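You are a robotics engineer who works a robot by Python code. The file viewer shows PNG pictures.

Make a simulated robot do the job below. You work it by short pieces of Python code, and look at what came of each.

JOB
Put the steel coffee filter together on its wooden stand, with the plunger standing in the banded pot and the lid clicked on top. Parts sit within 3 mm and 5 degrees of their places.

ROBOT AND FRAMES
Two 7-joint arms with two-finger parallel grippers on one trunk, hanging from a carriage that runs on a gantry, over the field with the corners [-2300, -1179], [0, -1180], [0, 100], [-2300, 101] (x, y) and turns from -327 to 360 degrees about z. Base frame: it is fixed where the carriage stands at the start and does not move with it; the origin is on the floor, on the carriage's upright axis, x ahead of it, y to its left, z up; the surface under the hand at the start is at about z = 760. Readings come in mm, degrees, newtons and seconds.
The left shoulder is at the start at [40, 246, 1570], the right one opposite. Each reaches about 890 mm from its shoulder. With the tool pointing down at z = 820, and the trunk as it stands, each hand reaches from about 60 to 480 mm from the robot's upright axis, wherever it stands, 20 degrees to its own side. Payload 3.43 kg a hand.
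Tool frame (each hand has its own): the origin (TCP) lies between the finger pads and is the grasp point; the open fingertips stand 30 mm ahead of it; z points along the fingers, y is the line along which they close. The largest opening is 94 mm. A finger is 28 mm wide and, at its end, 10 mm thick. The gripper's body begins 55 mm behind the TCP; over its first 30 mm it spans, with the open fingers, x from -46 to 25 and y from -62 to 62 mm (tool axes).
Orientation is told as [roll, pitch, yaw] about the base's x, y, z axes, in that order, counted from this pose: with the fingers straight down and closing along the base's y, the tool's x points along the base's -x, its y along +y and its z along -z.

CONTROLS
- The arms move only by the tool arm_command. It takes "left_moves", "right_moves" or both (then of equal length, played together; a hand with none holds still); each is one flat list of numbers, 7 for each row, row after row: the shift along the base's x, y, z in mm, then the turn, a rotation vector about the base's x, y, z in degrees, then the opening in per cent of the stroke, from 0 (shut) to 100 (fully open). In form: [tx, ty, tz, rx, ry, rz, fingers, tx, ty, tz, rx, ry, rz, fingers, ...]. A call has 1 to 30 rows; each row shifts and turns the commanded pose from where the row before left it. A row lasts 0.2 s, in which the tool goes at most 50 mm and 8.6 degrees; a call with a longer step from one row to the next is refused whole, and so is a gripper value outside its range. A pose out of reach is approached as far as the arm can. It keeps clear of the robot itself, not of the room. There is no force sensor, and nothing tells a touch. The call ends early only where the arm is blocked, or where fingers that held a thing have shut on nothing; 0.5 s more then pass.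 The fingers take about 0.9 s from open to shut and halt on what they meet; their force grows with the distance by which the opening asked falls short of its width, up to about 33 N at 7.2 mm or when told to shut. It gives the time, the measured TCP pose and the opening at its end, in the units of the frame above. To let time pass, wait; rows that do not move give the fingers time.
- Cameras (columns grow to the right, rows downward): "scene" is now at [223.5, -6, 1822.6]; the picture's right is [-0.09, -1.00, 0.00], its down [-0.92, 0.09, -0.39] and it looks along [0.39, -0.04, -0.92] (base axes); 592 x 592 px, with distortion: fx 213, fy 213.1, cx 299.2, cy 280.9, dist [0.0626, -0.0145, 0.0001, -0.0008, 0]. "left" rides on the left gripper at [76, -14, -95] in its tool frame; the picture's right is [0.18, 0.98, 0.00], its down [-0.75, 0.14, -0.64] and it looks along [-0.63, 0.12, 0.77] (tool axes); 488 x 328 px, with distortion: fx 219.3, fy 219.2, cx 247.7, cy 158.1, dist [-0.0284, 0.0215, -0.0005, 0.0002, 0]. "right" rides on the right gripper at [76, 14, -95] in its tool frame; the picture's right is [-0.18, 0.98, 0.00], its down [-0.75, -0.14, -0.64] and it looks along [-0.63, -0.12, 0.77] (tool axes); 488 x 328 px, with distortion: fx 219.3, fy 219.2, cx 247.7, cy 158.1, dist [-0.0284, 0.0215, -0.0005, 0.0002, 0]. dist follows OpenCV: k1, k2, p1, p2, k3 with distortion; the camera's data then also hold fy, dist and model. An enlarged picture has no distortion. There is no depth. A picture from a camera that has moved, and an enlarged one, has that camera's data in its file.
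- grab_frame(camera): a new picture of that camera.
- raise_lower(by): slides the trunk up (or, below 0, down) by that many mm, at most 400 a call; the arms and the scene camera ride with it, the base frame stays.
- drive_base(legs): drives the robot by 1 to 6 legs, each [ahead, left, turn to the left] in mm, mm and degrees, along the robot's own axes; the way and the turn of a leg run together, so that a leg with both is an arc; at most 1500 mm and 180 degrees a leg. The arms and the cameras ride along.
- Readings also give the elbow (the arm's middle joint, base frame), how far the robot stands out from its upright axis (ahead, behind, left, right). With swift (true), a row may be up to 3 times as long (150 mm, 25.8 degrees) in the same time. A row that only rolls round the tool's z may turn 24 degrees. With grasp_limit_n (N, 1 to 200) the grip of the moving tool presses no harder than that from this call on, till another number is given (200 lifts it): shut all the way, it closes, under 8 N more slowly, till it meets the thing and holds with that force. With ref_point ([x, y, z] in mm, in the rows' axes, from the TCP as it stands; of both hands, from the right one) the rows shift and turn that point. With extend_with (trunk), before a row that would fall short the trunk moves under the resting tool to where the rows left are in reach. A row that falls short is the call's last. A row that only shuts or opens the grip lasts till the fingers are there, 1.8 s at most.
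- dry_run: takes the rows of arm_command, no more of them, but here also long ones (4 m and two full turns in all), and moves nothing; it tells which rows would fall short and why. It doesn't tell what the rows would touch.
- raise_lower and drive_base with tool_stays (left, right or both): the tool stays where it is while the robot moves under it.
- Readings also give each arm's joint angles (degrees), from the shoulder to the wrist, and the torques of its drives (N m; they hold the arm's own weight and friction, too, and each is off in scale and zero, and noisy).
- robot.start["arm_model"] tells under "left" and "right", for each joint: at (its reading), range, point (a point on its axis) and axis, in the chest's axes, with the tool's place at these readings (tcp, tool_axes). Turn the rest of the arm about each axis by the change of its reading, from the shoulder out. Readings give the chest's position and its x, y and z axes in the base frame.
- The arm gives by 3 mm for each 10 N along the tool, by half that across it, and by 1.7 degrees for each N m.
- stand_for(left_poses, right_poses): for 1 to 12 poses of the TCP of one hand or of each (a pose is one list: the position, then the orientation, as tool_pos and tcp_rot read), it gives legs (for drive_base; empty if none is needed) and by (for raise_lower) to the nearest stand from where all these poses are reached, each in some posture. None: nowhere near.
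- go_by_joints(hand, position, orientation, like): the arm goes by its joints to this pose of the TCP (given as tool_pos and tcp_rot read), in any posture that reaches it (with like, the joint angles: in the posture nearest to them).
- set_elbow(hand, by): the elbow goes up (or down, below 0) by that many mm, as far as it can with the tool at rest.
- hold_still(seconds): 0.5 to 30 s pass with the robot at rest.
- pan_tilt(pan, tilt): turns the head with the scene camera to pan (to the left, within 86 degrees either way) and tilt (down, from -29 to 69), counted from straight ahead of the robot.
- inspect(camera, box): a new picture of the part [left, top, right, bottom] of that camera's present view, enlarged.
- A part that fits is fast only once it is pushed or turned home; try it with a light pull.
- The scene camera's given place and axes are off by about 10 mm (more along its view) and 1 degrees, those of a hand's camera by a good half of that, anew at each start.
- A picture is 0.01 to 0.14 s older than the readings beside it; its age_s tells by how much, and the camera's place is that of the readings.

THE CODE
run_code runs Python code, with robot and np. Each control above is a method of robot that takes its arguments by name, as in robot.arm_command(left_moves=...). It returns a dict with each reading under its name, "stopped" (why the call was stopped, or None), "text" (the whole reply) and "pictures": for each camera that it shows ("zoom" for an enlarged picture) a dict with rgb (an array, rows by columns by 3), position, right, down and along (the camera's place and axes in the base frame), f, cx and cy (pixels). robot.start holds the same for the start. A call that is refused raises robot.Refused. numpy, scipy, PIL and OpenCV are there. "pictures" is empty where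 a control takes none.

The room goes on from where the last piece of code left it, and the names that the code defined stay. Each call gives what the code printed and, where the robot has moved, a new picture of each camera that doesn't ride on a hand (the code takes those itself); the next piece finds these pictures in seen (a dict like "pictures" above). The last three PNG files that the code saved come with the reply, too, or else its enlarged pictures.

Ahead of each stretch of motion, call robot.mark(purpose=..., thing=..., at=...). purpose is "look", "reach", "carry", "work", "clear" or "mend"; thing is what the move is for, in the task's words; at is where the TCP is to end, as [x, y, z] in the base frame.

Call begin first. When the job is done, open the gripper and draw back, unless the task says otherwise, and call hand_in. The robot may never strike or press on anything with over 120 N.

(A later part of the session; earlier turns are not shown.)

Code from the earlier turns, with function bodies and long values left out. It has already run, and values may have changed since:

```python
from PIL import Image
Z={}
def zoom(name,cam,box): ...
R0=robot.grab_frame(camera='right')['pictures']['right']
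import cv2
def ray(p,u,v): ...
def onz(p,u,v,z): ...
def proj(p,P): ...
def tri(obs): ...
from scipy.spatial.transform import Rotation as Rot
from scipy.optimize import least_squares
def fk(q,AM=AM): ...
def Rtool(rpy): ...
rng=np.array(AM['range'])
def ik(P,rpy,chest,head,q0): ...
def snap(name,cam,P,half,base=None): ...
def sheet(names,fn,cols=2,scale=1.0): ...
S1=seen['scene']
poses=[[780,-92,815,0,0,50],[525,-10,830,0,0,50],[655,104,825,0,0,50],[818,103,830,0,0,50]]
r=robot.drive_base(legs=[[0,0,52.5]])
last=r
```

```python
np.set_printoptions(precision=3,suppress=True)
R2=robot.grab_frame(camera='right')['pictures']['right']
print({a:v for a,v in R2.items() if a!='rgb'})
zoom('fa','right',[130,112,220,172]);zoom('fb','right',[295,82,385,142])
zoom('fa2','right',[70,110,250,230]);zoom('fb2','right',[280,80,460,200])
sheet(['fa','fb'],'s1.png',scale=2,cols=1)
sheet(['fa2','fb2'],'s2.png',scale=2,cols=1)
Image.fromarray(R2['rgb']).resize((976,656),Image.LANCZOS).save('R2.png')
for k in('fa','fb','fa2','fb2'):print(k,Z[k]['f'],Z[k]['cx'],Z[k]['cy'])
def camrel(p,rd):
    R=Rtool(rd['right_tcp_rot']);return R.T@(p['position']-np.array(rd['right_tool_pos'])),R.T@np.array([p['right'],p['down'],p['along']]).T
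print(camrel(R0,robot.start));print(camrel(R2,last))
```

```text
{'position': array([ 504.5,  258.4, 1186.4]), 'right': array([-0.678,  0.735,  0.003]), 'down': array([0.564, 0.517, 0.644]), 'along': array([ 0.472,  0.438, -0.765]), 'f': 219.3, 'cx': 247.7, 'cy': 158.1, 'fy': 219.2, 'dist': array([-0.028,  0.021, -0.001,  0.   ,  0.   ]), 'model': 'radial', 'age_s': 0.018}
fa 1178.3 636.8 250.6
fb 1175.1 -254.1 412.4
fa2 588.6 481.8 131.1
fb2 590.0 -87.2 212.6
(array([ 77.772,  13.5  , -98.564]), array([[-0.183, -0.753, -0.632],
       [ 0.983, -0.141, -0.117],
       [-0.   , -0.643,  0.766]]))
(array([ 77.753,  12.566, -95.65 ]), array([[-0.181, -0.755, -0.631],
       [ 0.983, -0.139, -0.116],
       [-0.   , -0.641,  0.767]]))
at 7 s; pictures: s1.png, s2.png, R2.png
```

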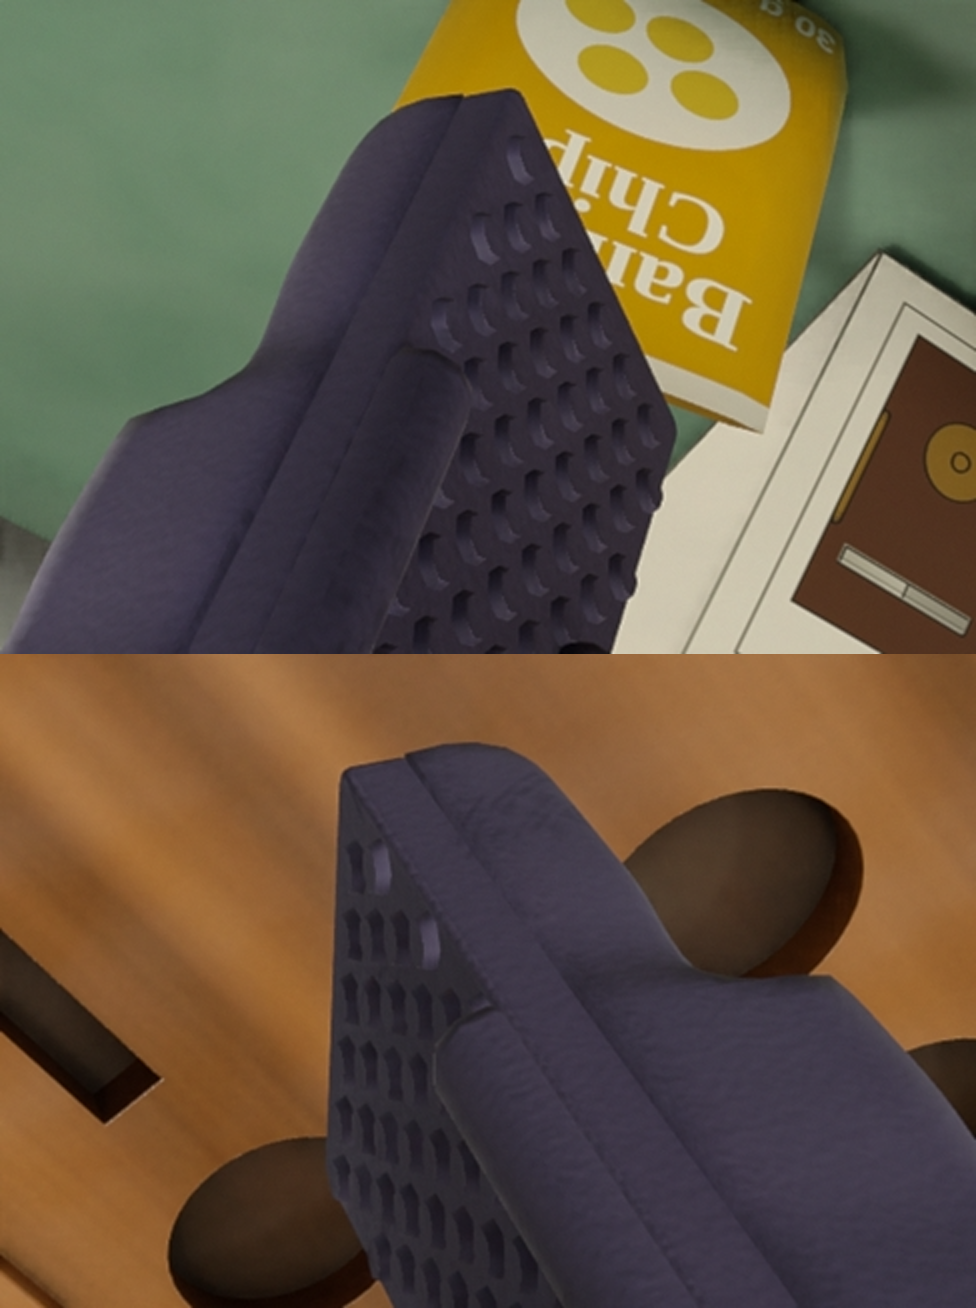

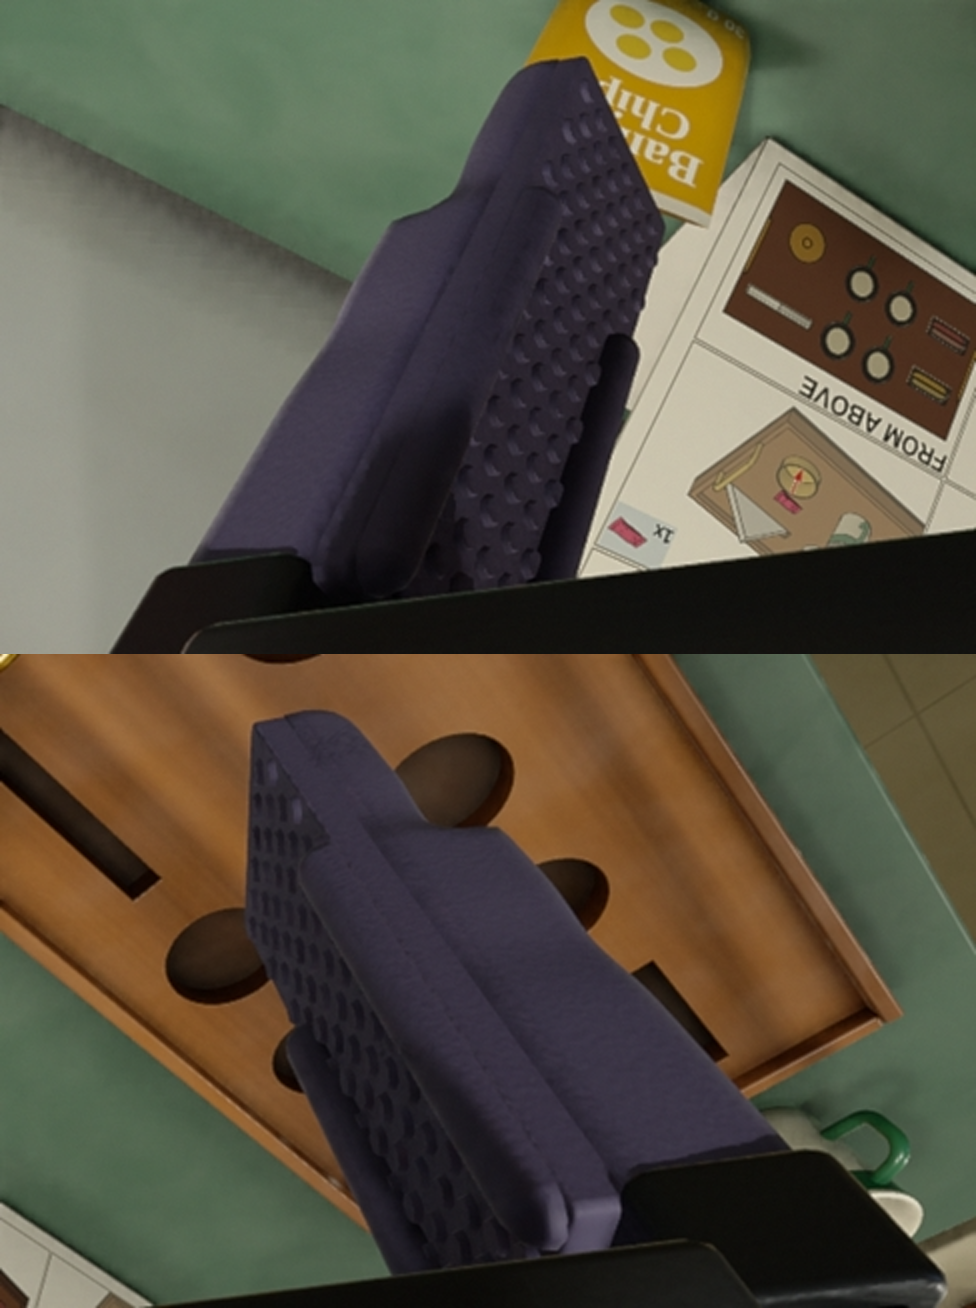

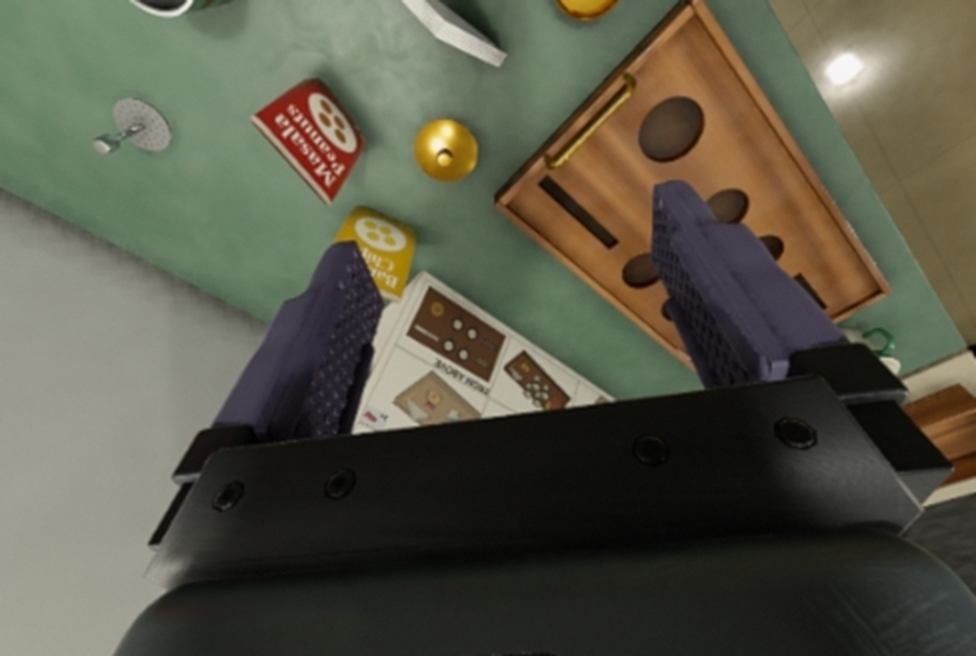

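```python
snap('R2_pl','right',[812,104,790],50,R2)
# nominal mount
t_nom=np.array([76,14,-95.]);
a=np.radians(10.5);b=np.radians(39.9)
Rn=np.array([[-np.sin(a),np.cos(a),0],[-np.cos(b)*np.cos(a),-np.cos(b)*np.sin(a),-np.sin(b)],[-np.sin(b)*np.cos(a),-np.sin(b)*np.sin(a),np.cos(b)]]).T
print(Rn)
def withpose(p,pos,R):
    q=dict(p);q['position']=pos;q['right'],q['down'],q['along']=R[:,0],R[:,1],R[:,2];return q
fobs=[('fa',518,88,(14,-47,30)),('fa',678,425,(-14,-47,30)),('fb',341,116,(14,47,30)),('fb',326,531,(-14,47,30))]
for k,u,v,P in fobs: print(P,onz(withpose(Z[k],t_nom,Rn),u/2-.25,v/2-.25,30))
def fres(m,w=1,g=1):
    t=t_nom+m[:3];R=Rot.from_rotvec(np.radians(m[3:6])).as_matrix()@Rn
    return np.concatenate([proj(withpose(Z[k],t,R),np.array(P)*[w,g,1])[0]-[u/2-.25,v/2-.25] for k,u,v,P in fobs])
s=least_squares(lambda m:np.r_[fres(m,1+m[6],1+m[7])/1.5,m[:3]/4,m[3:6]/.6,m[6]/.03,m[7]/.01],np.zeros(8));print(s.x,s.fun)
sheet(['R2_pl'],'s1.png',cols=1,scale=2)
```

```text
[[-0.182 -0.754 -0.631]
 [ 0.983 -0.14  -0.117]
 [ 0.    -0.641  0.767]]
(14, -47, 30) [ 13.509 -43.945  30.   ]
(-14, -47, 30) [-12.837 -43.271  30.   ]
(14, 47, 30) [14.999 50.478 30.   ]
(-14, 47, 30) [-12.629  50.786  30.   ]
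[-0.244 -1.591  0.408  0.358 -0.289  0.776 -0.028  0.004] [-0.049 -1.572  0.063  1.594 -0.122  1.138  0.112 -1.131 -0.061 -0.398
  0.102  0.596 -0.482  1.293 -0.946  0.361]
at 7 s; pictures: s1.png
```

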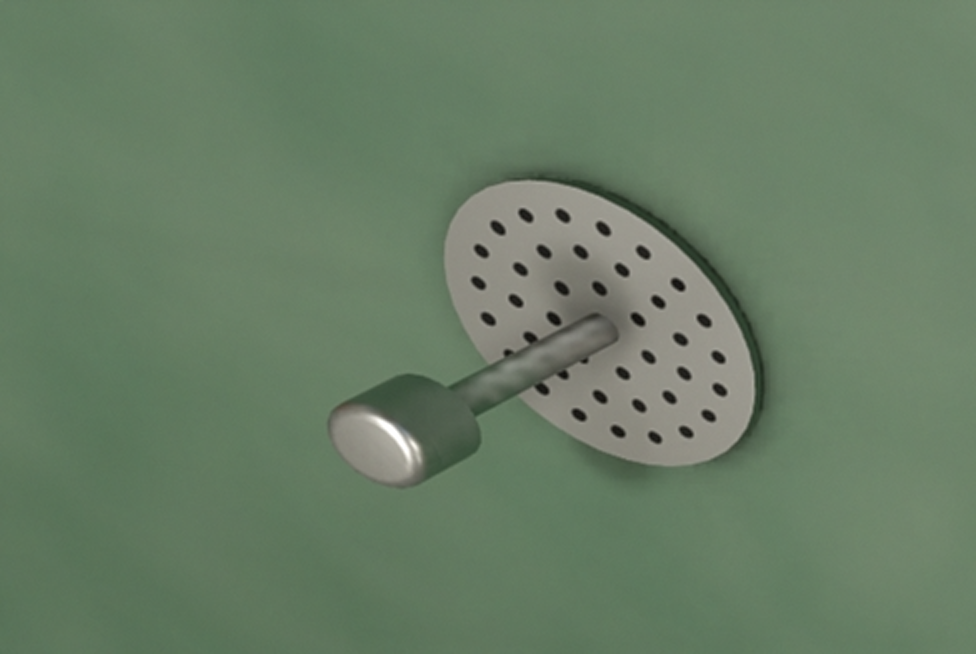

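```python
RD={'R0':robot.start,'R2':last}   # readings for each viewpoint
YAW=50.
def path_rows(start,wps,rv=(0,0,0),g0=100,g1=None,vmax=45,acc=22,vend=None,blend=25):
    """rows along a polyline with rounded corners, eased at both ends"""
    P=[np.array(start,float)]+[np.array(w,float) for w in wps]
    pts=[P[0]]
    for i in range(1,len(P)-1):
        a,b,c=P[i-1],P[i],P[i+1];la=np.linalg.norm(a-b);lc=np.linalg.norm(c-b)
        bl=blend[i-1] if hasattr(blend,'__len__') else blend
        A=b+(a-b)/la*min(bl,la/2);C=b+(c-b)/lc*min(bl,lc/2)
        for t in np.linspace(0,1,12): pts.append((1-t)**2*A+2*t*(1-t)*b+t*t*C)
    pts.append(P[-1]);pts=np.array(pts)
    s=np.r_[0,np.cumsum(np.linalg.norm(np.diff(pts,axis=0),axis=1))];L=max(s[-1],1e-6)
    rv=np.array(rv,float);n=1;dec=vend or acc
    while True:
        v=np.array([min(vmax,acc*(i+1),dec*(n-i)) for i in range(n)],float)
        if v.sum()>=L and np.linalg.norm(rv)*v.max()/v.sum()<=8.2: break
        n+=1
    fr=np.r_[0,np.cumsum(v)/v.sum()]
    Q=np.stack([np.interp(fr*L,s,pts[:,k]) for k in range(3)],1)
    if g1 is None:g1=g0
    rows=[]
    for i in range(n): rows+=list(Q[i+1]-Q[i])+list(rv*(fr[i+1]-fr[i]))+[g1]
    return [float(x) for x in rows]
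def rv_to(rpy): return np.degrees(Rot.from_matrix(Rtool(rpy)@Rtool(last['right_tcp_rot']).T).as_rotvec())
def brief(r): print('stopped',r['stopped'],'| t',r['clock'],'pos',r['right_tool_pos'],'rot',r['right_tcp_rot'],'gap',r['right_finger_gap'],'\n q',r['right_joint angles'],'tau',r['right_joint torques'],'elbow',r['right_elbow'],'chest',r['chest position'],{k:v for k,v in r.items() if k not in robot.start and k!='pictures'})
def go(rows,**kw):
    global last
    last=robot.arm_command(right_moves=rows,**kw);brief(last);return last
def here(): return np.array(last['right_tool_pos'])
rows=path_rows(here(),[[780,-92,1091]],rv_to([0,0,YAW]))
d=robot.dry_run(right_moves=rows);print(d['text'])
go(rows)
RD['R3']=last
R3=robot.grab_frame(camera='right')['pictures']['right']
snap('R3_plain','right',[780,-92,800],55,R3);snap('R3_pl','right',[812,104,790],50,R3)
sheet([R3['rgb'],'R3_plain','R3_pl'],'s1.png')
```

```text
right hand would fall short: row 2, 3, 4, 5, 6, 7, 8, 9, 10, 11, 12 (row 2: the arm would meet the robot's body; short by 31.0 mm and 0.0 degrees; another posture of the arm reaches the last pose; with extend_with the robot looks for a place from which the rows are in reach)
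stopped None | t 9.2 pos [575.5, 285.3, 1090.8] rot [0.2, -0.2, 53.2] gap 94.0 
 q [14.9, -2.0, 36.8, 88.0, -49.2, -103.4, 19.8] tau [13.99, 5.32, -2.53, 8.5, 0.04, -0.24, 0.32] elbow [294.0, 93.6, 1249.1] chest [-0.9, 88.9, 1570.2] {'right hand out of reach, approached as far as the arm can': "row 2 (row 2: the arm would meet the robot's body; short by 31.0 mm and 0.0 degrees)", "right joints allow a turn about the tool's z of": [240.0, 0.0]}
at 9 s; pictures: scene, s1.png
```

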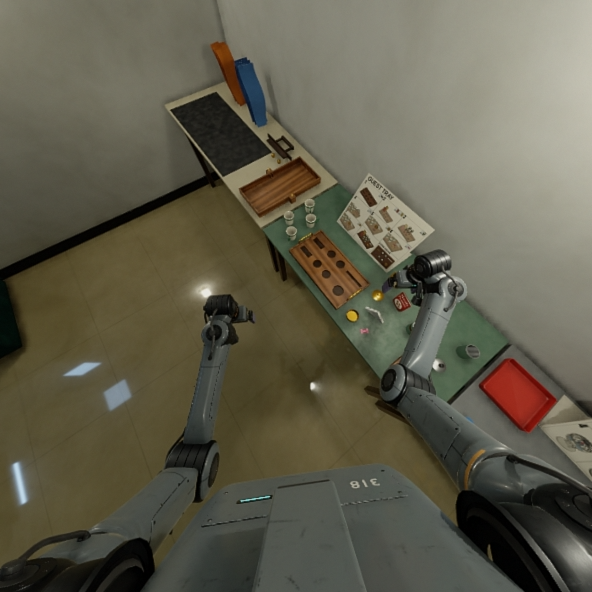

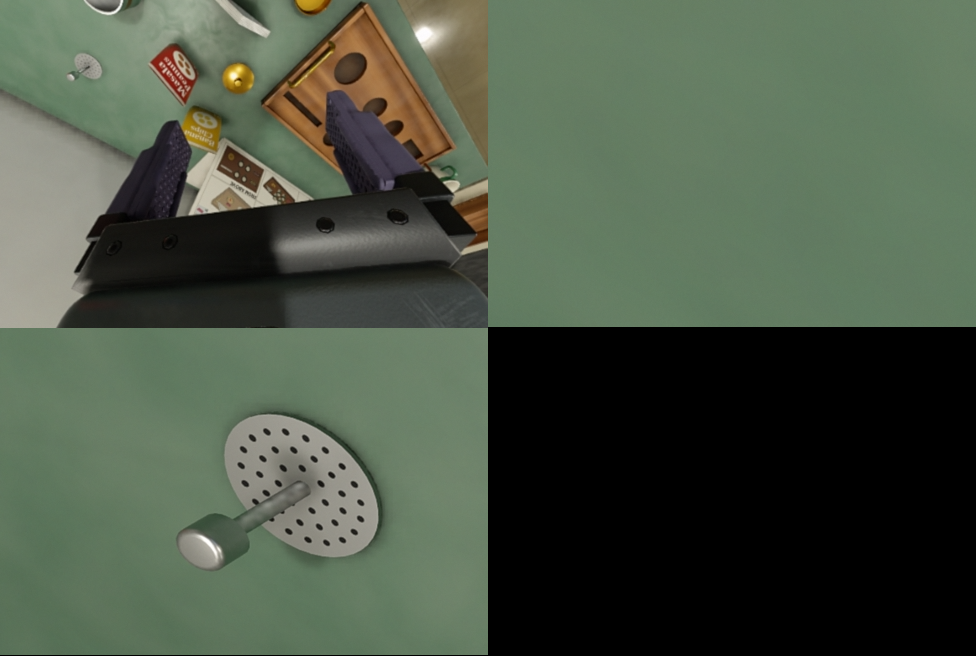

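```python
def ik5(P,rpy,chest,head,q0,j5=0):
    Rc=Rot.from_euler('z',head,degrees=True).as_matrix()
    Pl=Rc.T@(np.array(P)-chest);Rl=Rc.T@Rtool(rpy)
    def f(q):
        p,R,_=fk(q)
        return np.r_[p-Pl,300*Rot.from_matrix(R@Rl.T).as_rotvec(),0.02*(q[4]-j5)]
    s=least_squares(f,np.clip(q0,rng[:,0]+1,rng[:,1]-1),bounds=(rng[:,0],rng[:,1]))
    return s.x,np.linalg.norm(s.fun[:6])
np.set_printoptions(precision=1,suppress=True)
YAW=80.
q=np.array([15,25,60,60,0,-90,-70.])
for P,cz in [([780,-92,1080],1570),([780,-92,825],1370),([525,-10,885],1370),([655,104,835],1370),([525,-10,935],1370),([525,-10,965],1470),([815,104,835],1370),([815,104,835],1340),([525,-10,1000],1520),([636,-73,805],1520)]:
    for j5 in(0,-20):
        qq,e=ik5(P,[0,0,YAW],np.array([0,89,cz]),60.1,q,j5);print(P,cz,qq,round(e,1))
rows=path_rows(here(),[[700,160,1075],[780,-92,1080]],rv_to([0,0,YAW]),blend=120)
print(robot.dry_run(right_moves=rows)['text'])
```

```text
[780, -92, 1080] 1570 [ 10.9  27.2  67.1  62.7  -0.  -91.9 -89.7] 0.0
[780, -92, 1080] 1570 [ 10.2  28.4  70.4  61.4 -20.  -91.5 -72.7] 0.0
[780, -92, 825] 1370 [ 11.7  28.8  66.7  51.2  -0.  -82.1 -89.7] 0.0
[780, -92, 825] 1370 [  9.   31.1  67.1  49.4 -20.  -80.9 -70.7] 0.0
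[525, -10, 885] 1370 [  -8.1  -14.9   61.2  117.9    0.  -101.   -82.2] 0.0
[525, -10, 885] 1370 [  -1.8  -17.1   70.7  117.6  -20.  -101.4  -71.8] 0.0
[655, 104, 835] 1370 [  4.8   5.   46.2  86.1  -0.  -93.  -66.3] 0.0
[655, 104, 835] 1370 [  5.6   5.2  50.5  85.3 -20.  -93.  -50.6] 0.0
[525, -10, 935] 1370 [  -7.3  -13.5   61.4  124.6    0.  -109.3  -82.2] 0.0
[525, -10, 935] 1370 [   1.8  -16.9   72.6  124.4  -20.  -109.9  -74.2] 0.0
[525, -10, 965] 1470 [ -8.2 -15.2  61.2 115.    0.  -97.8 -82.2] 0.0
[525, -10, 965] 1470 [ -3.2 -16.8  69.7 114.6 -20.  -98.2 -70.6] 0.0
[815, 104, 835] 1370 [ 29.   30.   42.1  36.7  -0.  -77.5 -70. ] 0.0
[815, 104, 835] 1370 [ 27.8  33.8  39.2  33.7 -20.  -75.4 -50.3] 0.0
[815, 104, 835] 1340 [ 26.9  28.4  43.1  45.7  -0.  -84.  -70. ] 0.0
[815, 104, 835] 1340 [ 25.9  31.3  43.1  43.5 -20.  -82.8 -51.4] 0.0
[525, -10, 1000] 1520 [ -8.2 -15.2  61.2 112.7   0.  -95.4 -82.2] 0.0
[525, -10, 1000] 1520 [ -4.2 -16.5  68.8 112.2 -20.  -95.7 -69.7] 0.0
[636, -73, 805] 1520 [  4.5  12.6  70.   47.6  -0.  -61.  -90.4] 0.0
[636, -73, 805] 1520 [ -2.1  17.2  59.8  45.6 -20.  -58.  -63.5] 0.0
right hand would fall short: row 1, 2, 3, 4, 5, 6, 7, 8, 9, 10, 11 (row 1: the arm would meet the robot's body; short by 21.0 mm and 1.0 degrees; another posture of the arm reaches the last pose; with extend_with the robot looks for a place from which the rows are in reach)
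at 9 s; pictures: scene
```

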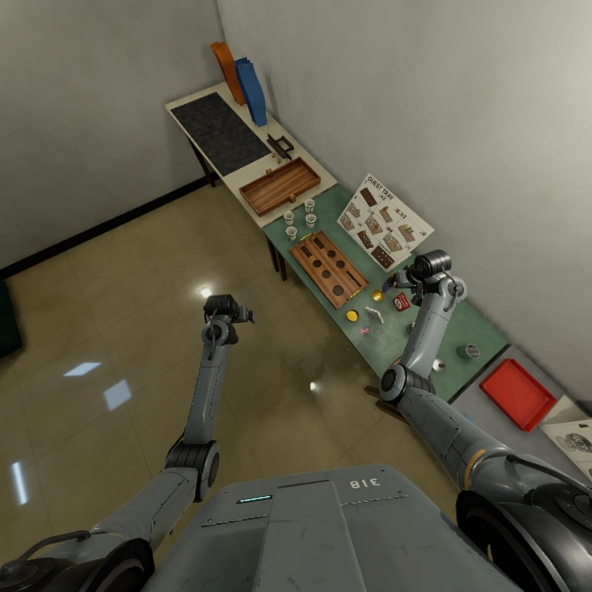

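```python
def dry(rows):
    return robot.dry_run(right_moves=[float(x) for x in rows])['text']
for nm,row in [('+x',[20,0,0,0,0,0]),('-x',[-20,0,0,0,0,0]),('+y',[0,20,0,0,0,0]),('-y',[0,-20,0,0,0,0]),('+z',[0,0,20,0,0,0]),('-z',[0,0,-20,0,0,0]),('+yaw',[0,0,0,0,0,8]),('-yaw',[0,0,0,0,0,-8]),('+yaw40',[0,0,0,0,0,40]),('-yaw40',[0,0,0,0,0,-40]),('diag',[25,-25,-25,0,0,0]),('diag2',[100,-100,-50,0,0,0]),('diag3',[205,-377,-60,0,0,0]),('diag4',[205,-377,-10,0,0,-53])]:
    print(nm,dry(row+[100])[:200])
```

```text
+x every row is in reach
-x right hand would fall short: row 1 (row 1: the arm would meet the robot's body; short by 20.0 mm and 0.0 degrees; another posture of the arm reaches the last pose; with extend_with the robot looks for
+y every row is in reach
-y right hand would fall short: row 1 (row 1: the arm would meet the robot's body; short by 20.0 mm and 0.0 degrees; another posture of the arm reaches the last pose; with extend_with the robot looks for
+z right hand would fall short: row 1 (row 1: the arm would meet the robot's body; short by 20.0 mm and 0.0 degrees; another posture of the arm reaches the last pose; with extend_with the robot looks for
-z every row is in reach
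+yaw right hand would fall short: row 1 (row 1: the arm would meet the robot's body; short by 0.0 mm and 8.0 degrees; another posture of the arm reaches the last pose; with extend_with the robot looks for 
-yaw every row is in reach
+yaw40 right hand would fall short: row 1 (row 1: the arm would meet the robot's body; short by 0.0 mm and 40.0 degrees; another posture of the arm reaches the last pose; with extend_with the robot looks for
-yaw40 every row is in reach
diag every row is in reach
diag2 every row is in reach
diag3 right hand would fall short: row 1 (row 1: the arm would meet the robot's body; short by 432.0 mm and 0.0 degrees; another posture of the arm reaches the last pose; with extend_with the robot looks fo
diag4 right hand would fall short: row 1 (row 1: the arm would meet the robot's body; short by 428.0 mm and 53.0 degrees; another posture of the arm reaches the last pose; with extend_with the robot looks f
at 9 s; pictures: scene
```

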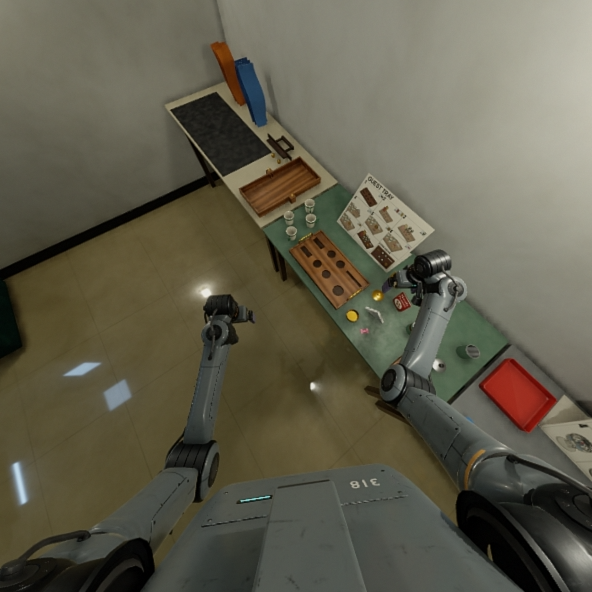

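```python
try:
    last=robot.go_by_joints(hand="right",position=[780,-92,1085],orientation=[0,0,YAW],like=[10.5,27.8,68.7,62.5,-5,-92,-85])
    brief(last)
    RD['R4']=last
    R4=robot.grab_frame(camera='right')['pictures']['right']
    snap('R4_plain','right',[780,-92,800],55,R4);snap('R4_pl','right',[812,104,790],50,R4)
    snap('R4_band','right',[655,104,800],55,R4);snap('R4_lid','right',[636,-73,775],40,R4);snap('R4_stand','right',[522,-10,780],75,R4)
    sheet([R4['rgb'],'R4_plain','R4_pl','R4_band','R4_lid','R4_stand'],'s1.png')
except robot.Refused as e: print('refused',e)
```

```text
stopped None | t 11.8 pos [779.6, -92.2, 1084.1] rot [0.1, 0.0, 80.0] gap 94.0 
 q [10.6, 27.6, 68.8, 63.1, -8.6, -92.7, -82.5] tau [7.35, 17.72, -1.06, 9.43, -0.16, -0.07, 0.32] elbow [426.2, -35.9, 1290.3] chest [-0.8, 89.7, 1569.0] {}
at 12 s; pictures: scene, s1.png
```

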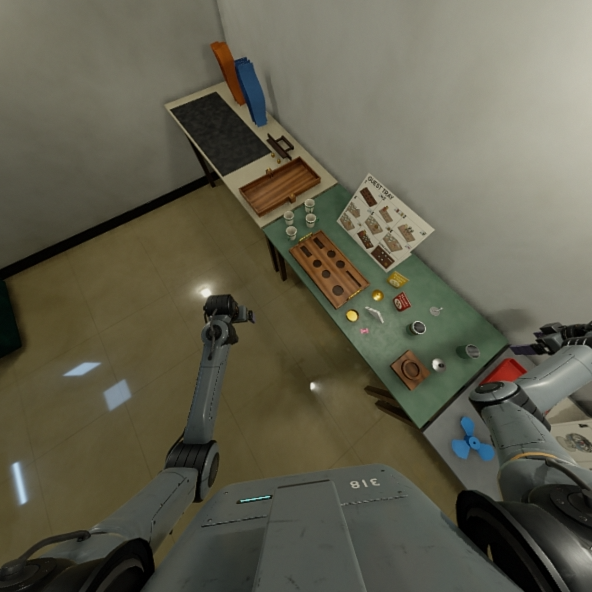

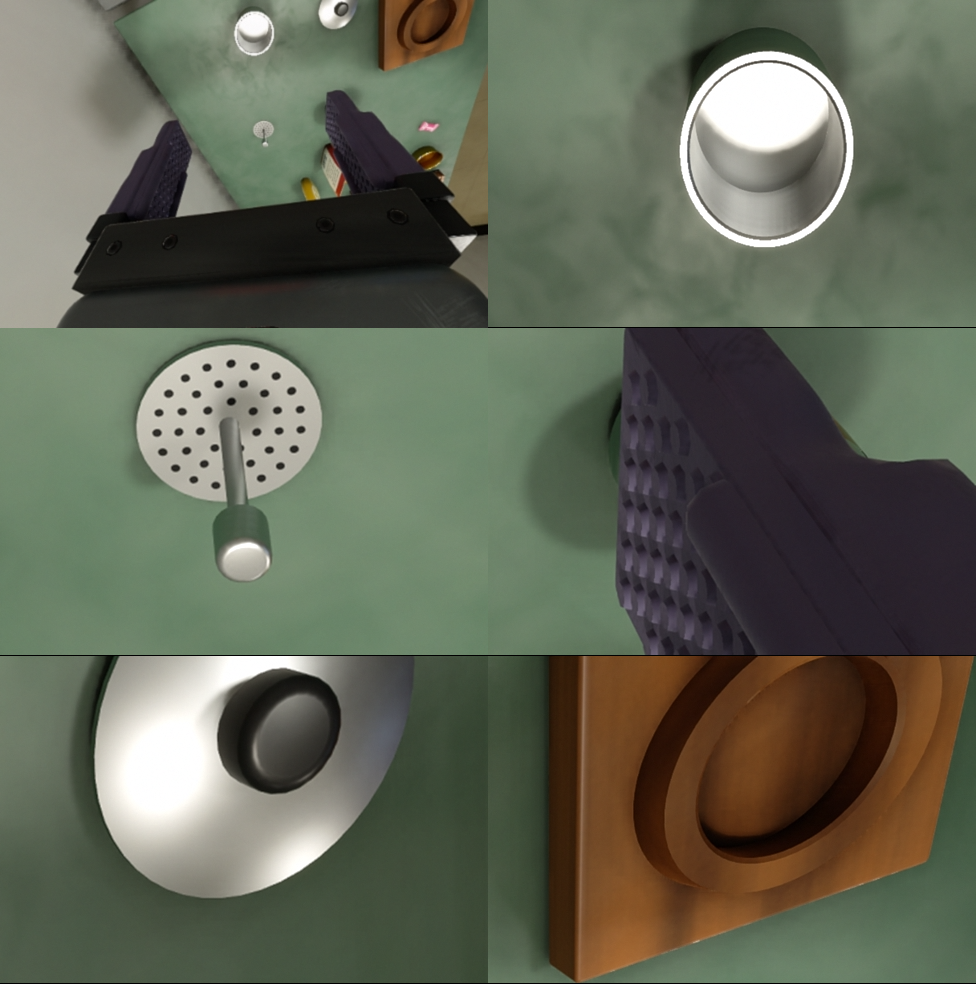

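```python
S4=seen['scene']
snap('S4_stand','scene',[530,0,780],85,S4);snap('S4_plain','scene',[785,-85,790],60,S4);snap('S4_band','scene',[662,112,800],60,S4);snap('S4_pl','scene',[820,112,790],60,S4);snap('S4_lid','scene',[642,-63,775],50,S4)
sheet(['S4_stand','S4_plain','S4_band','S4_pl'],'s2.png')
RD['L0']=robot.start
Z['S0_a'],Z['S0_b'],Z['S0_c']=Z['a'],Z['b'],Z['c']
# observations: (picture, feature, pixel array)
OBS={}
def ob(pic,feat,pts): OBS[(pic,feat)]=np.array(pts,float).reshape(-1,2)
ob('R0_band','band',[(241,243),(290,287),(459,150),(420,108),(300,158),(400,240)])
ob('R0_plain','plain',[(168,233),(250,300),(310,123),(220,151),(340,276),(190,277)])
ob('R0_pl','disc',[(302,58),(247,16),(172,33),(122,71),(272,120),(202,160)]);ob('R0_pl','ptop',[(338,242)])
ob('R0_lid','lid',[(126,165),(272,12),(382,100),(182,50),(152,228),(342,200)]);ob('R0_lid','ltop',[(285,174)])
ob('R0_stand','cFR',[(70,256)]);ob('R0_stand','cFL',[(438,182)])
ob('R0_stand','ringo',[(171,66),(200,151),(255,170),(178,16)]);ob('R0_stand','ringi',[(205,61),(230,121),(270,136),(350,101),(420,11)])
ob('R2_pl','disc',np.array([(444,250),(520,180),(660,235),(756,385),(680,466),(560,415)])/2);ob('R2_pl','ptop',[(372/2,446/2)])
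ob('R3_pl','disc',[(224,455-327),(270,414-327),(340,448-327),(379,515-327),(335,557-327),(280,538-327)]);ob('R3_pl','ptop',[(200,550-327)])
ob('R4_plain','plain',[(282,51),(277,247),(192,150),(366,147),(220,78),(340,217)])
ob('R4_pl','disc',[(137,425-327),(230,344-327),(322,418-327),(215,501-327),(165,367-327),(295,475-327)]);ob('R4_pl','ptop',[(244,560-327)])
ob('R4_lid','lid',[(107,760-654),(225,898-654),(425,680-654),(350,830-654),(125,670-654),(140,860-654)]);ob('R4_lid','ltop',[(294,733-654)])
OBS[('R4_lid','lid')]=np.array([(95,760-654),(215,898-654),(413,680-654),(340,835-654),(113,668-654),(130,858-654)],float)
ob('R4_stand','cFR',[(581-488,980-654)]);ob('R4_stand','cFL',[(927-488,862-654)])
ob('R4_stand','ringo',[(664-488,815-654),(700-488,882-654),(690-488,725-654),(730-488,668-654)]);ob('R4_stand','ringi',[(697-488,805-654),(752-488,863-654),(905-488,705-654),(860-488,803-654),(740-488,712-654)])
ob('L0_band','band',[(165,194),(75,255),(309,295),(250,217),(100,213)])
ob('L0_lid','lid',[(70,90),(140,30),(280,72),(398,195),(300,272),(110,180)]);ob('L0_lid','ltop',[(163,222)])
ob('L0_pl','disc',[(133,135),(210,89),(324,158),(245,206),(290,110),(165,185)])
ob('L0_stand','cNR',[(54,350-327)]);ob('L0_stand','cNL',[(345,404-327)]);ob('L0_stand','cFR',[(142,594-327)])
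ob('L0_stand','ringo',[(175,434-327),(250,468-327),(309,550-327),(130,452-327),(290,510-327)]);ob('L0_stand','ringi',[(144,490-327),(182,455-327),(286,545-327),(250,580-327),(175,550-327)])
ob('S0_a','band',[(155,447),(222,386),(289,447),(222,508)]);ob('S0_a','disc',[(181,194),(230,151),(279,194),(230,237)]);ob('S0_a','ptop',[(213,134)])
ob('S0_b','plain',[(185,145),(247,90),(310,145),(247,200)]);ob('S0_b','lid',[(162,472),(227,413),(291,472),(227,532)]);ob('S0_b','ltop',[(227,453)])
ob('S0_c','cFL',[(135,183)]);ob('S0_c','cFR',[(409,154)]);ob('S0_c','cNR',[(440,423)]);ob('S0_c','cNL',[(157,452)])
ob('S0_c','ringo',[(189,290),(285,382),(381,290)]);ob('S0_c','ringi',[(213,290),(285,219),(357,288),(285,359)])
PAR=dict(xp=780,yp=-92,zp=825,rp=28,xb=655,yb=104,zb=840,rb=28,xd=812,yd=104,zd=763,rd=22,zk=815,xl=636,yl=-73,zl=770,rl=28,zlk=795,xs=522,ys=-10,zs=790,rso=40,rsi=30,zt=778,
  xFR=578,yFR=-68,xFL=578,yFL=48,xNR=462,yNR=-68,xNL=462,yNL=48)
FEAT=dict(plain=('xp','yp','zp','rp'),band=('xb','yb','zb','rb'),disc=('xd','yd','zd','rd'),ptop=('xd','yd','zk'),lid=('xl','yl','zl','rl'),ltop=('xl','yl','zlk'),ringo=('xs','ys','zs','rso'),ringi=('xs','ys','zs','rsi'),
  cFR=('xFR','yFR','zt'),cFL=('xFL','yFL','zt'),cNR=('xNR','yNR','zt'),cNL=('xNL','yNL','zt'))
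MNT={'R':np.zeros(6),'L':np.zeros(6),'S':np.zeros(6)};VN={}
rvm=lambda v:Rot.from_rotvec(np.radians(v)).as_matrix()
def campose(pic,mnt=None,vn=None):
    v=pic.split('_')[0];p=Z[pic];m=(mnt or MNT)[v[0]];n=(VN if vn is None else vn).get(v,np.zeros(6))
    if v[0]=='R':
        rd=RD[v];Rt=rvm(n[3:])@Rtool(rd['right_tcp_rot'])
        return withpose(p,np.array(rd['right_tool_pos'])+n[:3]+Rt@(t_nom+m[:3]),Rt@rvm(m[3:])@Rn)
    R=np.array([p['right'],p['down'],p['along']]).T
    return withpose(p,p['position']+R@m[:3]+n[:3],rvm(n[3:])@R@rvm(m[3:]))
def rays(p,uv):
    d=np.outer((uv[:,0]-p['cx'])/p['f'],p['right'])+np.outer((uv[:,1]-p['cy'])/p['f'],p['down'])+p['along'];return d
def circ_res(p,uv,c):
    d=rays(p,uv);Q=p['position']+d*((c[2]-p['position'][2])/d[:,2])[:,None]
    an=np.arctan2(Q[:,1]-c[1],Q[:,0]-c[0])
    C=lambda a:np.stack([c[0]+c[3]*np.cos(a),c[1]+c[3]*np.sin(a),np.full(len(a),c[2])],1)
    A=proj(p,C(an));T=proj(p,C(an+1e-3))-A;T/=np.linalg.norm(T,axis=1)[:,None]
    e=uv-A;return e[:,0]*T[:,1]-e[:,1]*T[:,0]
PRI=[]
def bundle(sig=1.5,verbose=True):
    keys=list(PAR);views=sorted({k[0].split('_')[0] for k in OBS})
    def unpack(x):
        P=dict(zip(keys,x));i=len(keys);M={c:x[i+6*j:i+6*j+6] for j,c in enumerate('RLS')};i+=18
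        V={v:x[i+6*j:i+6*j+6] for j,v in enumerate(views)};return P,M,V
    def parts(x):
        P,M,V=unpack(x);out={};cp={}
        for (pic,ft),uv in OBS.items():
            if pic not in cp: cp[pic]=campose(pic,M,V)
            p=cp[pic];c=[P[k] for k in FEAT[ft]]
            out[(pic,ft)]=circ_res(p,uv,c) if len(c)==4 else (proj(p,c)-uv).ravel()
        return out
    def f(x):
        P,M,V=unpack(x)
        r=[e/(sig if len(e)<12 else 0.4*np.sqrt(len(e)/8)) for e in parts(x).values()]
        r+=[M['R']/[4,4,4,.6,.6,.6],M['L']/[4,4,4,.6,.6,.6],M['S']/[8,8,12,1,1,1],fres(M['R'],1+x[-1])/[1.5,2.5,1.5,2.5,1.5,2.5,1.5,2.5],[x[-1]/.04]]
        r+=[V[v]/([.5,.5,.5,.07,.07,.07] if v[0]=='R' else [1.2,1.2,1.2,.1,.1,.1]) for v in views]
        r+=[[g(P)] for g in PRI]
        return np.concatenate(r)
    x0=np.r_[[PAR[k] for k in keys],MNT['R'],MNT['L'],MNT['S'],np.concatenate([VN.get(v,np.zeros(6)) for v in views]),0.]
    s=least_squares(f,x0,loss='soft_l1',f_scale=2);P,M,V=unpack(s.x)
    sd=np.sqrt(np.diag(np.linalg.pinv(s.jac.T@s.jac)))
    PAR.update(P);MNT.update(M);VN.update(V)
    print(', '.join(f'{k}={P[k]:.1f}({sd[i]:.1f})' for i,k in enumerate(keys)))
    with np.printoptions(precision=2):
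        print('mount',M,'sd',sd[len(keys):len(keys)+6],'fing',fres(M['R'],1+s.x[-1]),s.x[-1]);
        if verbose: print(V);print({k[0]+':'+k[1]:round(float(np.sqrt(np.mean(e**2))),1) for k,e in parts(s.x).items()})
bundle()
```

```text
xp=769.2(0.7), yp=-97.8(0.7), zp=822.9(0.9), rp=28.0(0.1), xb=656.5(0.7), yb=103.6(0.8), zb=835.2(0.8), rb=27.8(0.2), xd=819.0(0.7), yd=101.4(0.9), zd=760.1(0.9), rd=23.0(0.1), zk=816.2(0.8), xl=636.3(0.7), yl=-74.1(0.6), zl=766.5(0.8), rl=28.9(0.1), zlk=789.1(0.9), xs=515.6(0.7), ys=-9.7(0.6), zs=799.7(0.9), rso=40.0(0.2), rsi=30.1(0.2), zt=784.0(1.0), xFR=574.8(0.7), yFR=-67.8(0.7), xFL=572.7(1.0), yFL=48.3(0.9), xNR=455.9(0.8), yNR=-67.9(0.8), xNL=455.6(0.9), yNL=50.1(0.9)
mount {'R': array([ 0.1 , -2.75,  1.13, -0.13, -0.57,  0.8 ]), 'L': array([ 1.22, -1.66,  4.17, -0.05,  0.19, -0.19]), 'S': array([ 2.39, -0.2 ,  2.45, -0.79,  0.01,  0.66])} sd [0.37 0.31 0.3  0.09 0.12 0.1 ] fing [-0.32 -0.48  0.47  4.13 -0.18 -0.01 -0.03 -3.77] -0.03000729899793605
{'L0': array([ 0.08,  0.13, -0.35,  0.  , -0.  ,  0.01]), 'R0': array([ 0.16, -0.14,  0.2 , -0.01, -0.05,  0.05]), 'R2': array([-0.13, -0.19, -0.04, -0.03,  0.01, -0.03]), 'R3': array([-0.01,  0.23, -0.05,  0.03,  0.01,  0.02]), 'R4': array([-0.04,  0.09, -0.04, -0.03,  0.03, -0.09]), 'S0': array([ 0.01, -0.05, -0.02,  0.  ,  0.01, -0.01])}
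{'R0_band:band': 2.1, 'R0_plain:plain': 1.0, 'R0_pl:disc': 0.9, 'R0_pl:ptop': 0.7, 'R0_lid:lid': 1.3, 'R0_lid:ltop': 1.9, 'R0_stand:cFR': 1.6, 'R0_stand:cFL': 3.9, 'R0_stand:ringo': 0.9, 'R0_stand:ringi': 1.4, 'R2_pl:disc': 2.3, 'R2_pl:ptop': 0.9, 'R3_pl:disc': 1.1, 'R3_pl:ptop': 0.4, 'R4_plain:plain': 0.5, 'R4_pl:disc': 0.6, 'R4_pl:ptop': 0.1, 'R4_lid:lid': 1.1, 'R4_lid:ltop': 1.1, 'R4_stand:cFR': 245.6, 'R4_stand:cFL': 256.4, 'R4_stand:ringo': 4.1, 'R4_stand:ringi': 2.0, 'L0_band:band': 0.8, 'L0_lid:lid': 4.5, 'L0_lid:ltop': 3.1, 'L0_pl:disc': 0.8, 'L0_stand:cNR': 0.4, 'L0_stand:cNL': 0.9, 'L0_stand:cFR': 1.7, 'L0_stand:ringo': 3.4, 'L0_stand:ringi': 1.3, 'S0_a:band': 1.4, 'S0_a:disc': 0.6, 'S0_a:ptop': 0.1, 'S0_b:plain': 0.7, 'S0_b:lid': 0.4, 'S0_b:ltop': 0.5, 'S0_c:cFL': 3.4, 'S0_c:cFR': 1.9, 'S0_c:cNR': 0.6, 'S0_c:cNL': 0.8, 'S0_c:ringo': 0.3, 'S0_c:ringi': 0.3}
at 12 s; pictures: s2.png
```

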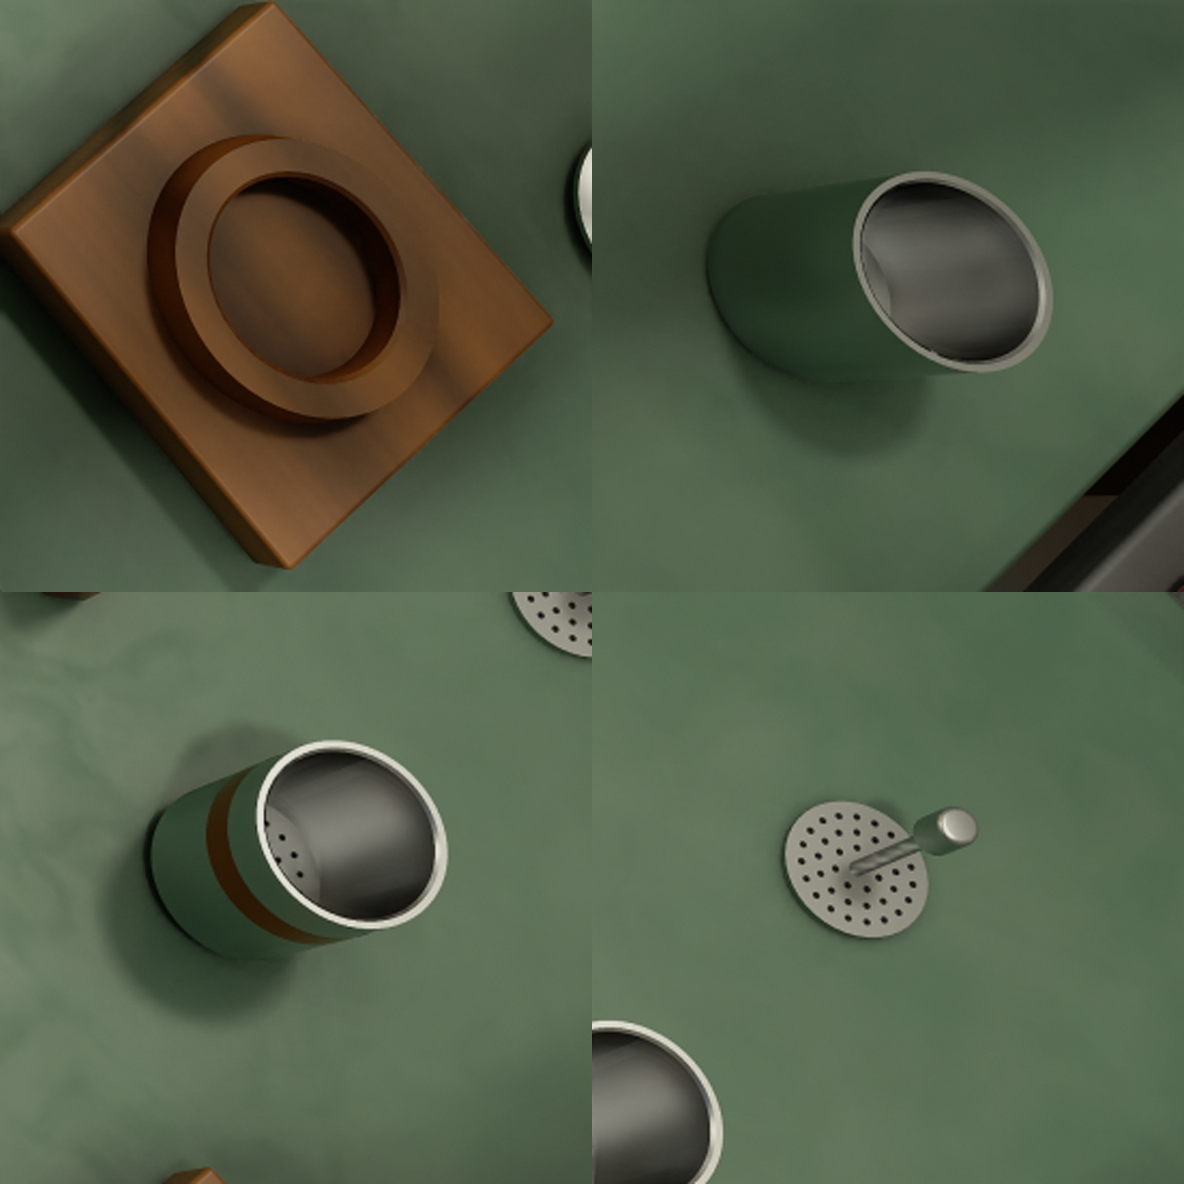

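```python
from scipy.ndimage import map_coordinates, gaussian_filter
OBS[('R4_stand','cNL')]=OBS[('R4_stand','cFL')];OBS[('R4_stand','cFL')]=OBS.pop(('R4_stand','cFR'))
ob('S4_stand','cFL',[(274,2)]);ob('S4_stand','cFR',[(554,322)]);ob('S4_stand','cNR',[(289,568)]);ob('S4_stand','cNL',[(11,234)])
ob('S4_stand','ringo',[(175,250),(215,157),(250,389),(335,419),(270,137)]);ob('S4_stand','ringi',[(207,255),(285,171),(407,295),(325,384),(240,340)])
ob('S4_plain','plain',[(853-592,245),(920-592,171),(1053-592,298),(980-592,372),(890-592,325)])
ob('S4_band','band',[(256,815-592),(333,740-592),(448,853-592),(370,929-592),(290,893-592)])
ob('S4_pl','disc',[(785-592,855-592),(842-592,801-592),(929-592,885-592),(870-592,938-592)]);ob('S4_pl','ptop',[(960-592,827-592)])
bundle(verbose=False)
def circle(c,an): return np.stack([c[0]+c[3]*np.cos(an),c[1]+c[3]*np.sin(an),np.full(len(an),c[2])],1)
def edges(pic,c,w=3.5,sign=0,n=120,thr=4,arc=None,p=None):
    """sub-pixel edge points near a projected level circle; sign +1: brighter inside"""
    p=p or campose(pic);an=np.linspace(0,2*np.pi,n,endpoint=False) if arc is None else np.radians(np.linspace(arc[0],arc[1],n))
    A=proj(p,circle(c,an));T=proj(p,circle(c,an+1e-3))-A;T/=np.linalg.norm(T,axis=1)[:,None]
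    N=np.stack([T[:,1],-T[:,0]],1);N*=np.sign(((A-proj(p,c[:3]))*N).sum(1))[:,None]
    g=gaussian_filter(p['rgb'].astype(float).mean(2),.6);H,W=g.shape;t=np.arange(-w,w+.01,.25);out=[]
    for a,nn in zip(A,N):
        if not(w+2<a[0]<W-w-2 and w+2<a[1]<H-w-2):continue
        S=lambda o:map_coordinates(g,[a[1]+(t+o)*nn[1],a[0]+(t+o)*nn[0]],order=1)
        d=S(-.75)-S(.75);d=np.abs(d) if sign==0 else d*sign;k=d.argmax()
        if d[k]<thr or k<2 or k>len(t)-3:continue
        m=(np.abs(t-t[k])<1.3);ww=np.clip(d[m]-.6*d[k],0,None);out.append(a+nn*(ww@t[m])/ww.sum())
    uv=np.array(out)
    if len(uv)<12:return uv
    s=least_squares(lambda x:np.r_[circ_res(p,uv,[x[0],x[1],c[2],x[2]]),(x-[c[0],c[1],c[3]])*.5],[c[0],c[1],c[3]],loss='cauchy',f_scale=.4)
    return uv[np.abs(s.fun[:-3])<.6]
def overlay(pic,circs=(),pts=None,k=2,p=None):
    p=p or campose(pic);im=cv2.resize(p['rgb'],None,fx=k,fy=k,interpolation=cv2.INTER_CUBIC)
    cols=[(255,0,0),(0,255,255),(255,255,0),(255,0,255),(0,128,255),(0,255,0)]
    for i,c in enumerate(circs):
        for u in proj(p,circle(c,np.linspace(0,2*np.pi,90))): cv2.circle(im,(int(((u[0]+.5)*k-.5)*16),int(((u[1]+.5)*k-.5)*16)),14,cols[i%6],-1,cv2.LINE_AA,4)
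    if pts is not None:
        for u in pts: cv2.circle(im,(int(((u[0]+.5)*k-.5)*16),int(((u[1]+.5)*k-.5)*16)),16,(255,0,0),-1,cv2.LINE_AA,4)
    return im
C=lambda ft:[PAR[k] for k in FEAT[ft]]
for (pic,ft) in list(OBS):
    if len(FEAT[ft])==4:
        uv=edges(pic,C(ft),sign=1 if ft in('plain','band','disc','lid','ringo') else -1)
        if len(uv)>=20: OBS[(pic,ft)]=uv
        print(pic,ft,len(uv),end='; ')
bundle()
sheet([overlay(p,pts=np.concatenate([v for k,v in OBS.items() if k[0]==p]),k=1) for p in('R0_band','R0_stand','R4_stand','L0_stand','L0_lid','R4_lid')],'s1.png')
```

```text
xp=769.6(0.7), yp=-97.6(0.6), zp=822.9(0.8), rp=28.0(0.1), xb=656.5(0.7), yb=104.1(0.7), zb=835.1(0.8), rb=28.0(0.1), xd=819.0(0.7), yd=101.6(0.8), zd=760.4(0.9), rd=23.0(0.1), zk=816.5(0.8), xl=636.5(0.6), yl=-73.8(0.6), zl=766.0(0.8), rl=29.0(0.1), zlk=788.6(0.8), xs=515.6(0.6), ys=-9.0(0.5), zs=798.9(0.8), rso=40.2(0.2), rsi=30.3(0.1), zt=782.8(0.9), xFR=574.3(0.7), yFR=-68.0(0.6), xFL=574.1(0.7), yFL=50.0(0.6), xNR=456.0(0.7), yNR=-67.6(0.7), xNL=456.0(0.7), yNL=50.4(0.7)
mount {'R': array([ 0.22, -2.79,  1.16, -0.13, -0.61,  0.78]), 'L': array([ 2.19, -2.42,  4.59, -0.17,  0.12, -0.14]), 'S': array([ 2.33, -2.57, -0.08, -0.93,  0.04,  0.69])} sd [0.35 0.29 0.3  0.08 0.11 0.09] fing [-0.19 -0.61  0.6   4.08 -0.08  0.2  -0.08 -3.53] -0.029045143139449375
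R0_band band 120; R0_plain plain 77; R0_pl disc 72; R0_lid lid 65; R0_stand ringo 37; R0_stand ringi 63; R2_pl disc 115; R3_pl disc 115; R4_plain plain 120; R4_pl disc 116; R4_lid lid 67; R4_stand ringo 70; R4_stand ringi 61; L0_band band 71; L0_lid lid 56; L0_pl disc 103; L0_stand ringo 71; L0_stand ringi 89; S0_a band 120; S0_a disc 110; S0_b plain 118; S0_b lid 91; S0_c ringo 78; S0_c ringi 120; S4_stand ringo 80; S4_stand ringi 108; S4_plain plain 119; S4_band band 120; S4_pl disc 116; xp=769.7(0.5), yp=-97.2(0.4), zp=823.2(0.7), rp=28.0(0.0), xb=656.2(0.5), yb=104.4(0.5), zb=835.3(0.7), rb=28.0(0.0), xd=819.0(0.6), yd=102.2(0.5), zd=760.6(0.7), rd=23.0(0.0), zk=816.8(0.7), xl=636.7(0.4), yl=-73.5(0.4), zl=766.2(0.7), rl=29.0(0.0), zlk=788.8(0.8), xs=515.3(0.4), ys=-9.0(0.4), zs=799.0(0.7), rso=40.0(0.1), rsi=30.4(0.0), zt=783.1(0.8), xFR=574.3(0.5), yFR=-68.0(0.5), xFL=573.9(0.5), yFL=50.2(0.5), xNR=456.0(0.6), yNR=-67.7(0.6), xNL=455.7(0.6), yNL=50.4(0.6)
mount {'R': array([ 0.49, -2.96,  1.23, -0.16, -0.7 ,  0.71]), 'L': array([ 2.24, -2.05,  3.49, -0.15,  0.22, -0.15]), 'S': array([ 1.12, -2.39, -0.51, -0.94,  0.08,  0.58])} sd [0.24 0.21 0.28 0.05 0.06 0.08] fing [-0.03 -0.83  0.75  4.07  0.06  0.66 -0.32 -3.  ] -0.026935619696356727
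{'L0': array([ 0.01,  0.2 , -0.34,  0.  , -0.  ,  0.01]), 'R0': array([-0.31,  0.05,  0.61, -0.03, -0.03,  0.05]), 'R2': array([-0.16, -0.41, -0.06, -0.05,  0.03, -0.05]), 'R3': array([ 0.09,  0.15, -0.02,  0.03, -0.  ,  0.02]), 'R4': array([ 0.37,  0.23, -0.42,  0.01,  0.04, -0.05]), 'S0': array([ 0.41, -0.2 ,  0.15,  0.02, -0.01,  0.  ]), 'S4': array([-0.33, -0.22, -0.12, -0.03, -0.01, -0.01])}
{'R0_band:band': 0.1, 'R0_plain:plain': 0.2, 'R0_pl:disc': 0.1, 'R0_pl:ptop': 1.7, 'R0_lid:lid': 0.2, 'R0_lid:ltop': 2.8, 'R0_stand:cFR': 0.8, 'R0_stand:cFL': 1.5, 'R0_stand:ringo': 0.2, 'R0_stand:ringi': 0.2, 'R2_pl:disc': 0.1, 'R2_pl:ptop': 0.7, 'R3_pl:disc': 0.1, 'R3_pl:ptop': 0.6, 'R4_plain:plain': 0.2, 'R4_pl:disc': 0.1, 'R4_pl:ptop': 0.4, 'R4_lid:lid': 0.2, 'R4_lid:ltop': 1.4, 'R4_stand:cFL': 1.6, 'R4_stand:ringo': 0.3, 'R4_stand:ringi': 0.7, 'L0_band:band': 0.2, 'L0_lid:lid': 0.2, 'L0_lid:ltop': 3.6, 'L0_pl:disc': 0.2, 'L0_stand:cNR': 0.7, 'L0_stand:cNL': 1.6, 'L0_stand:cFR': 0.1, 'L0_stand:ringo': 0.2, 'L0_stand:ringi': 0.3, 'S0_a:band': 0.3, 'S0_a:disc': 0.1, 'S0_a:ptop': 0.4, 'S0_b:plain': 0.1, 'S0_b:lid': 0.3, 'S0_b:ltop': 0.5, 'S0_c:cFL': 1.0, 'S0_c:cFR': 1.3, 'S0_c:cNR': 1.3, 'S0_c:cNL': 0.4, 'S0_c:ringo': 0.2, 'S0_c:ringi': 0.2, 'R4_stand:cNL': 1.9, 'S4_stand:cFL': 0.5, 'S4_stand:cFR': 0.2, 'S4_stand:cNR': 0.5, 'S4_stand:cNL': 2.6, 'S4_stand:ringo': 0.2, 'S4_stand:ringi': 0.3, 'S4_plain:plain': 0.2, 'S4_band:band': 0.1, 'S4_pl:disc': 0.2, 'S4_pl:ptop': 1.7}
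at 12 s; pictures: s1.png
```

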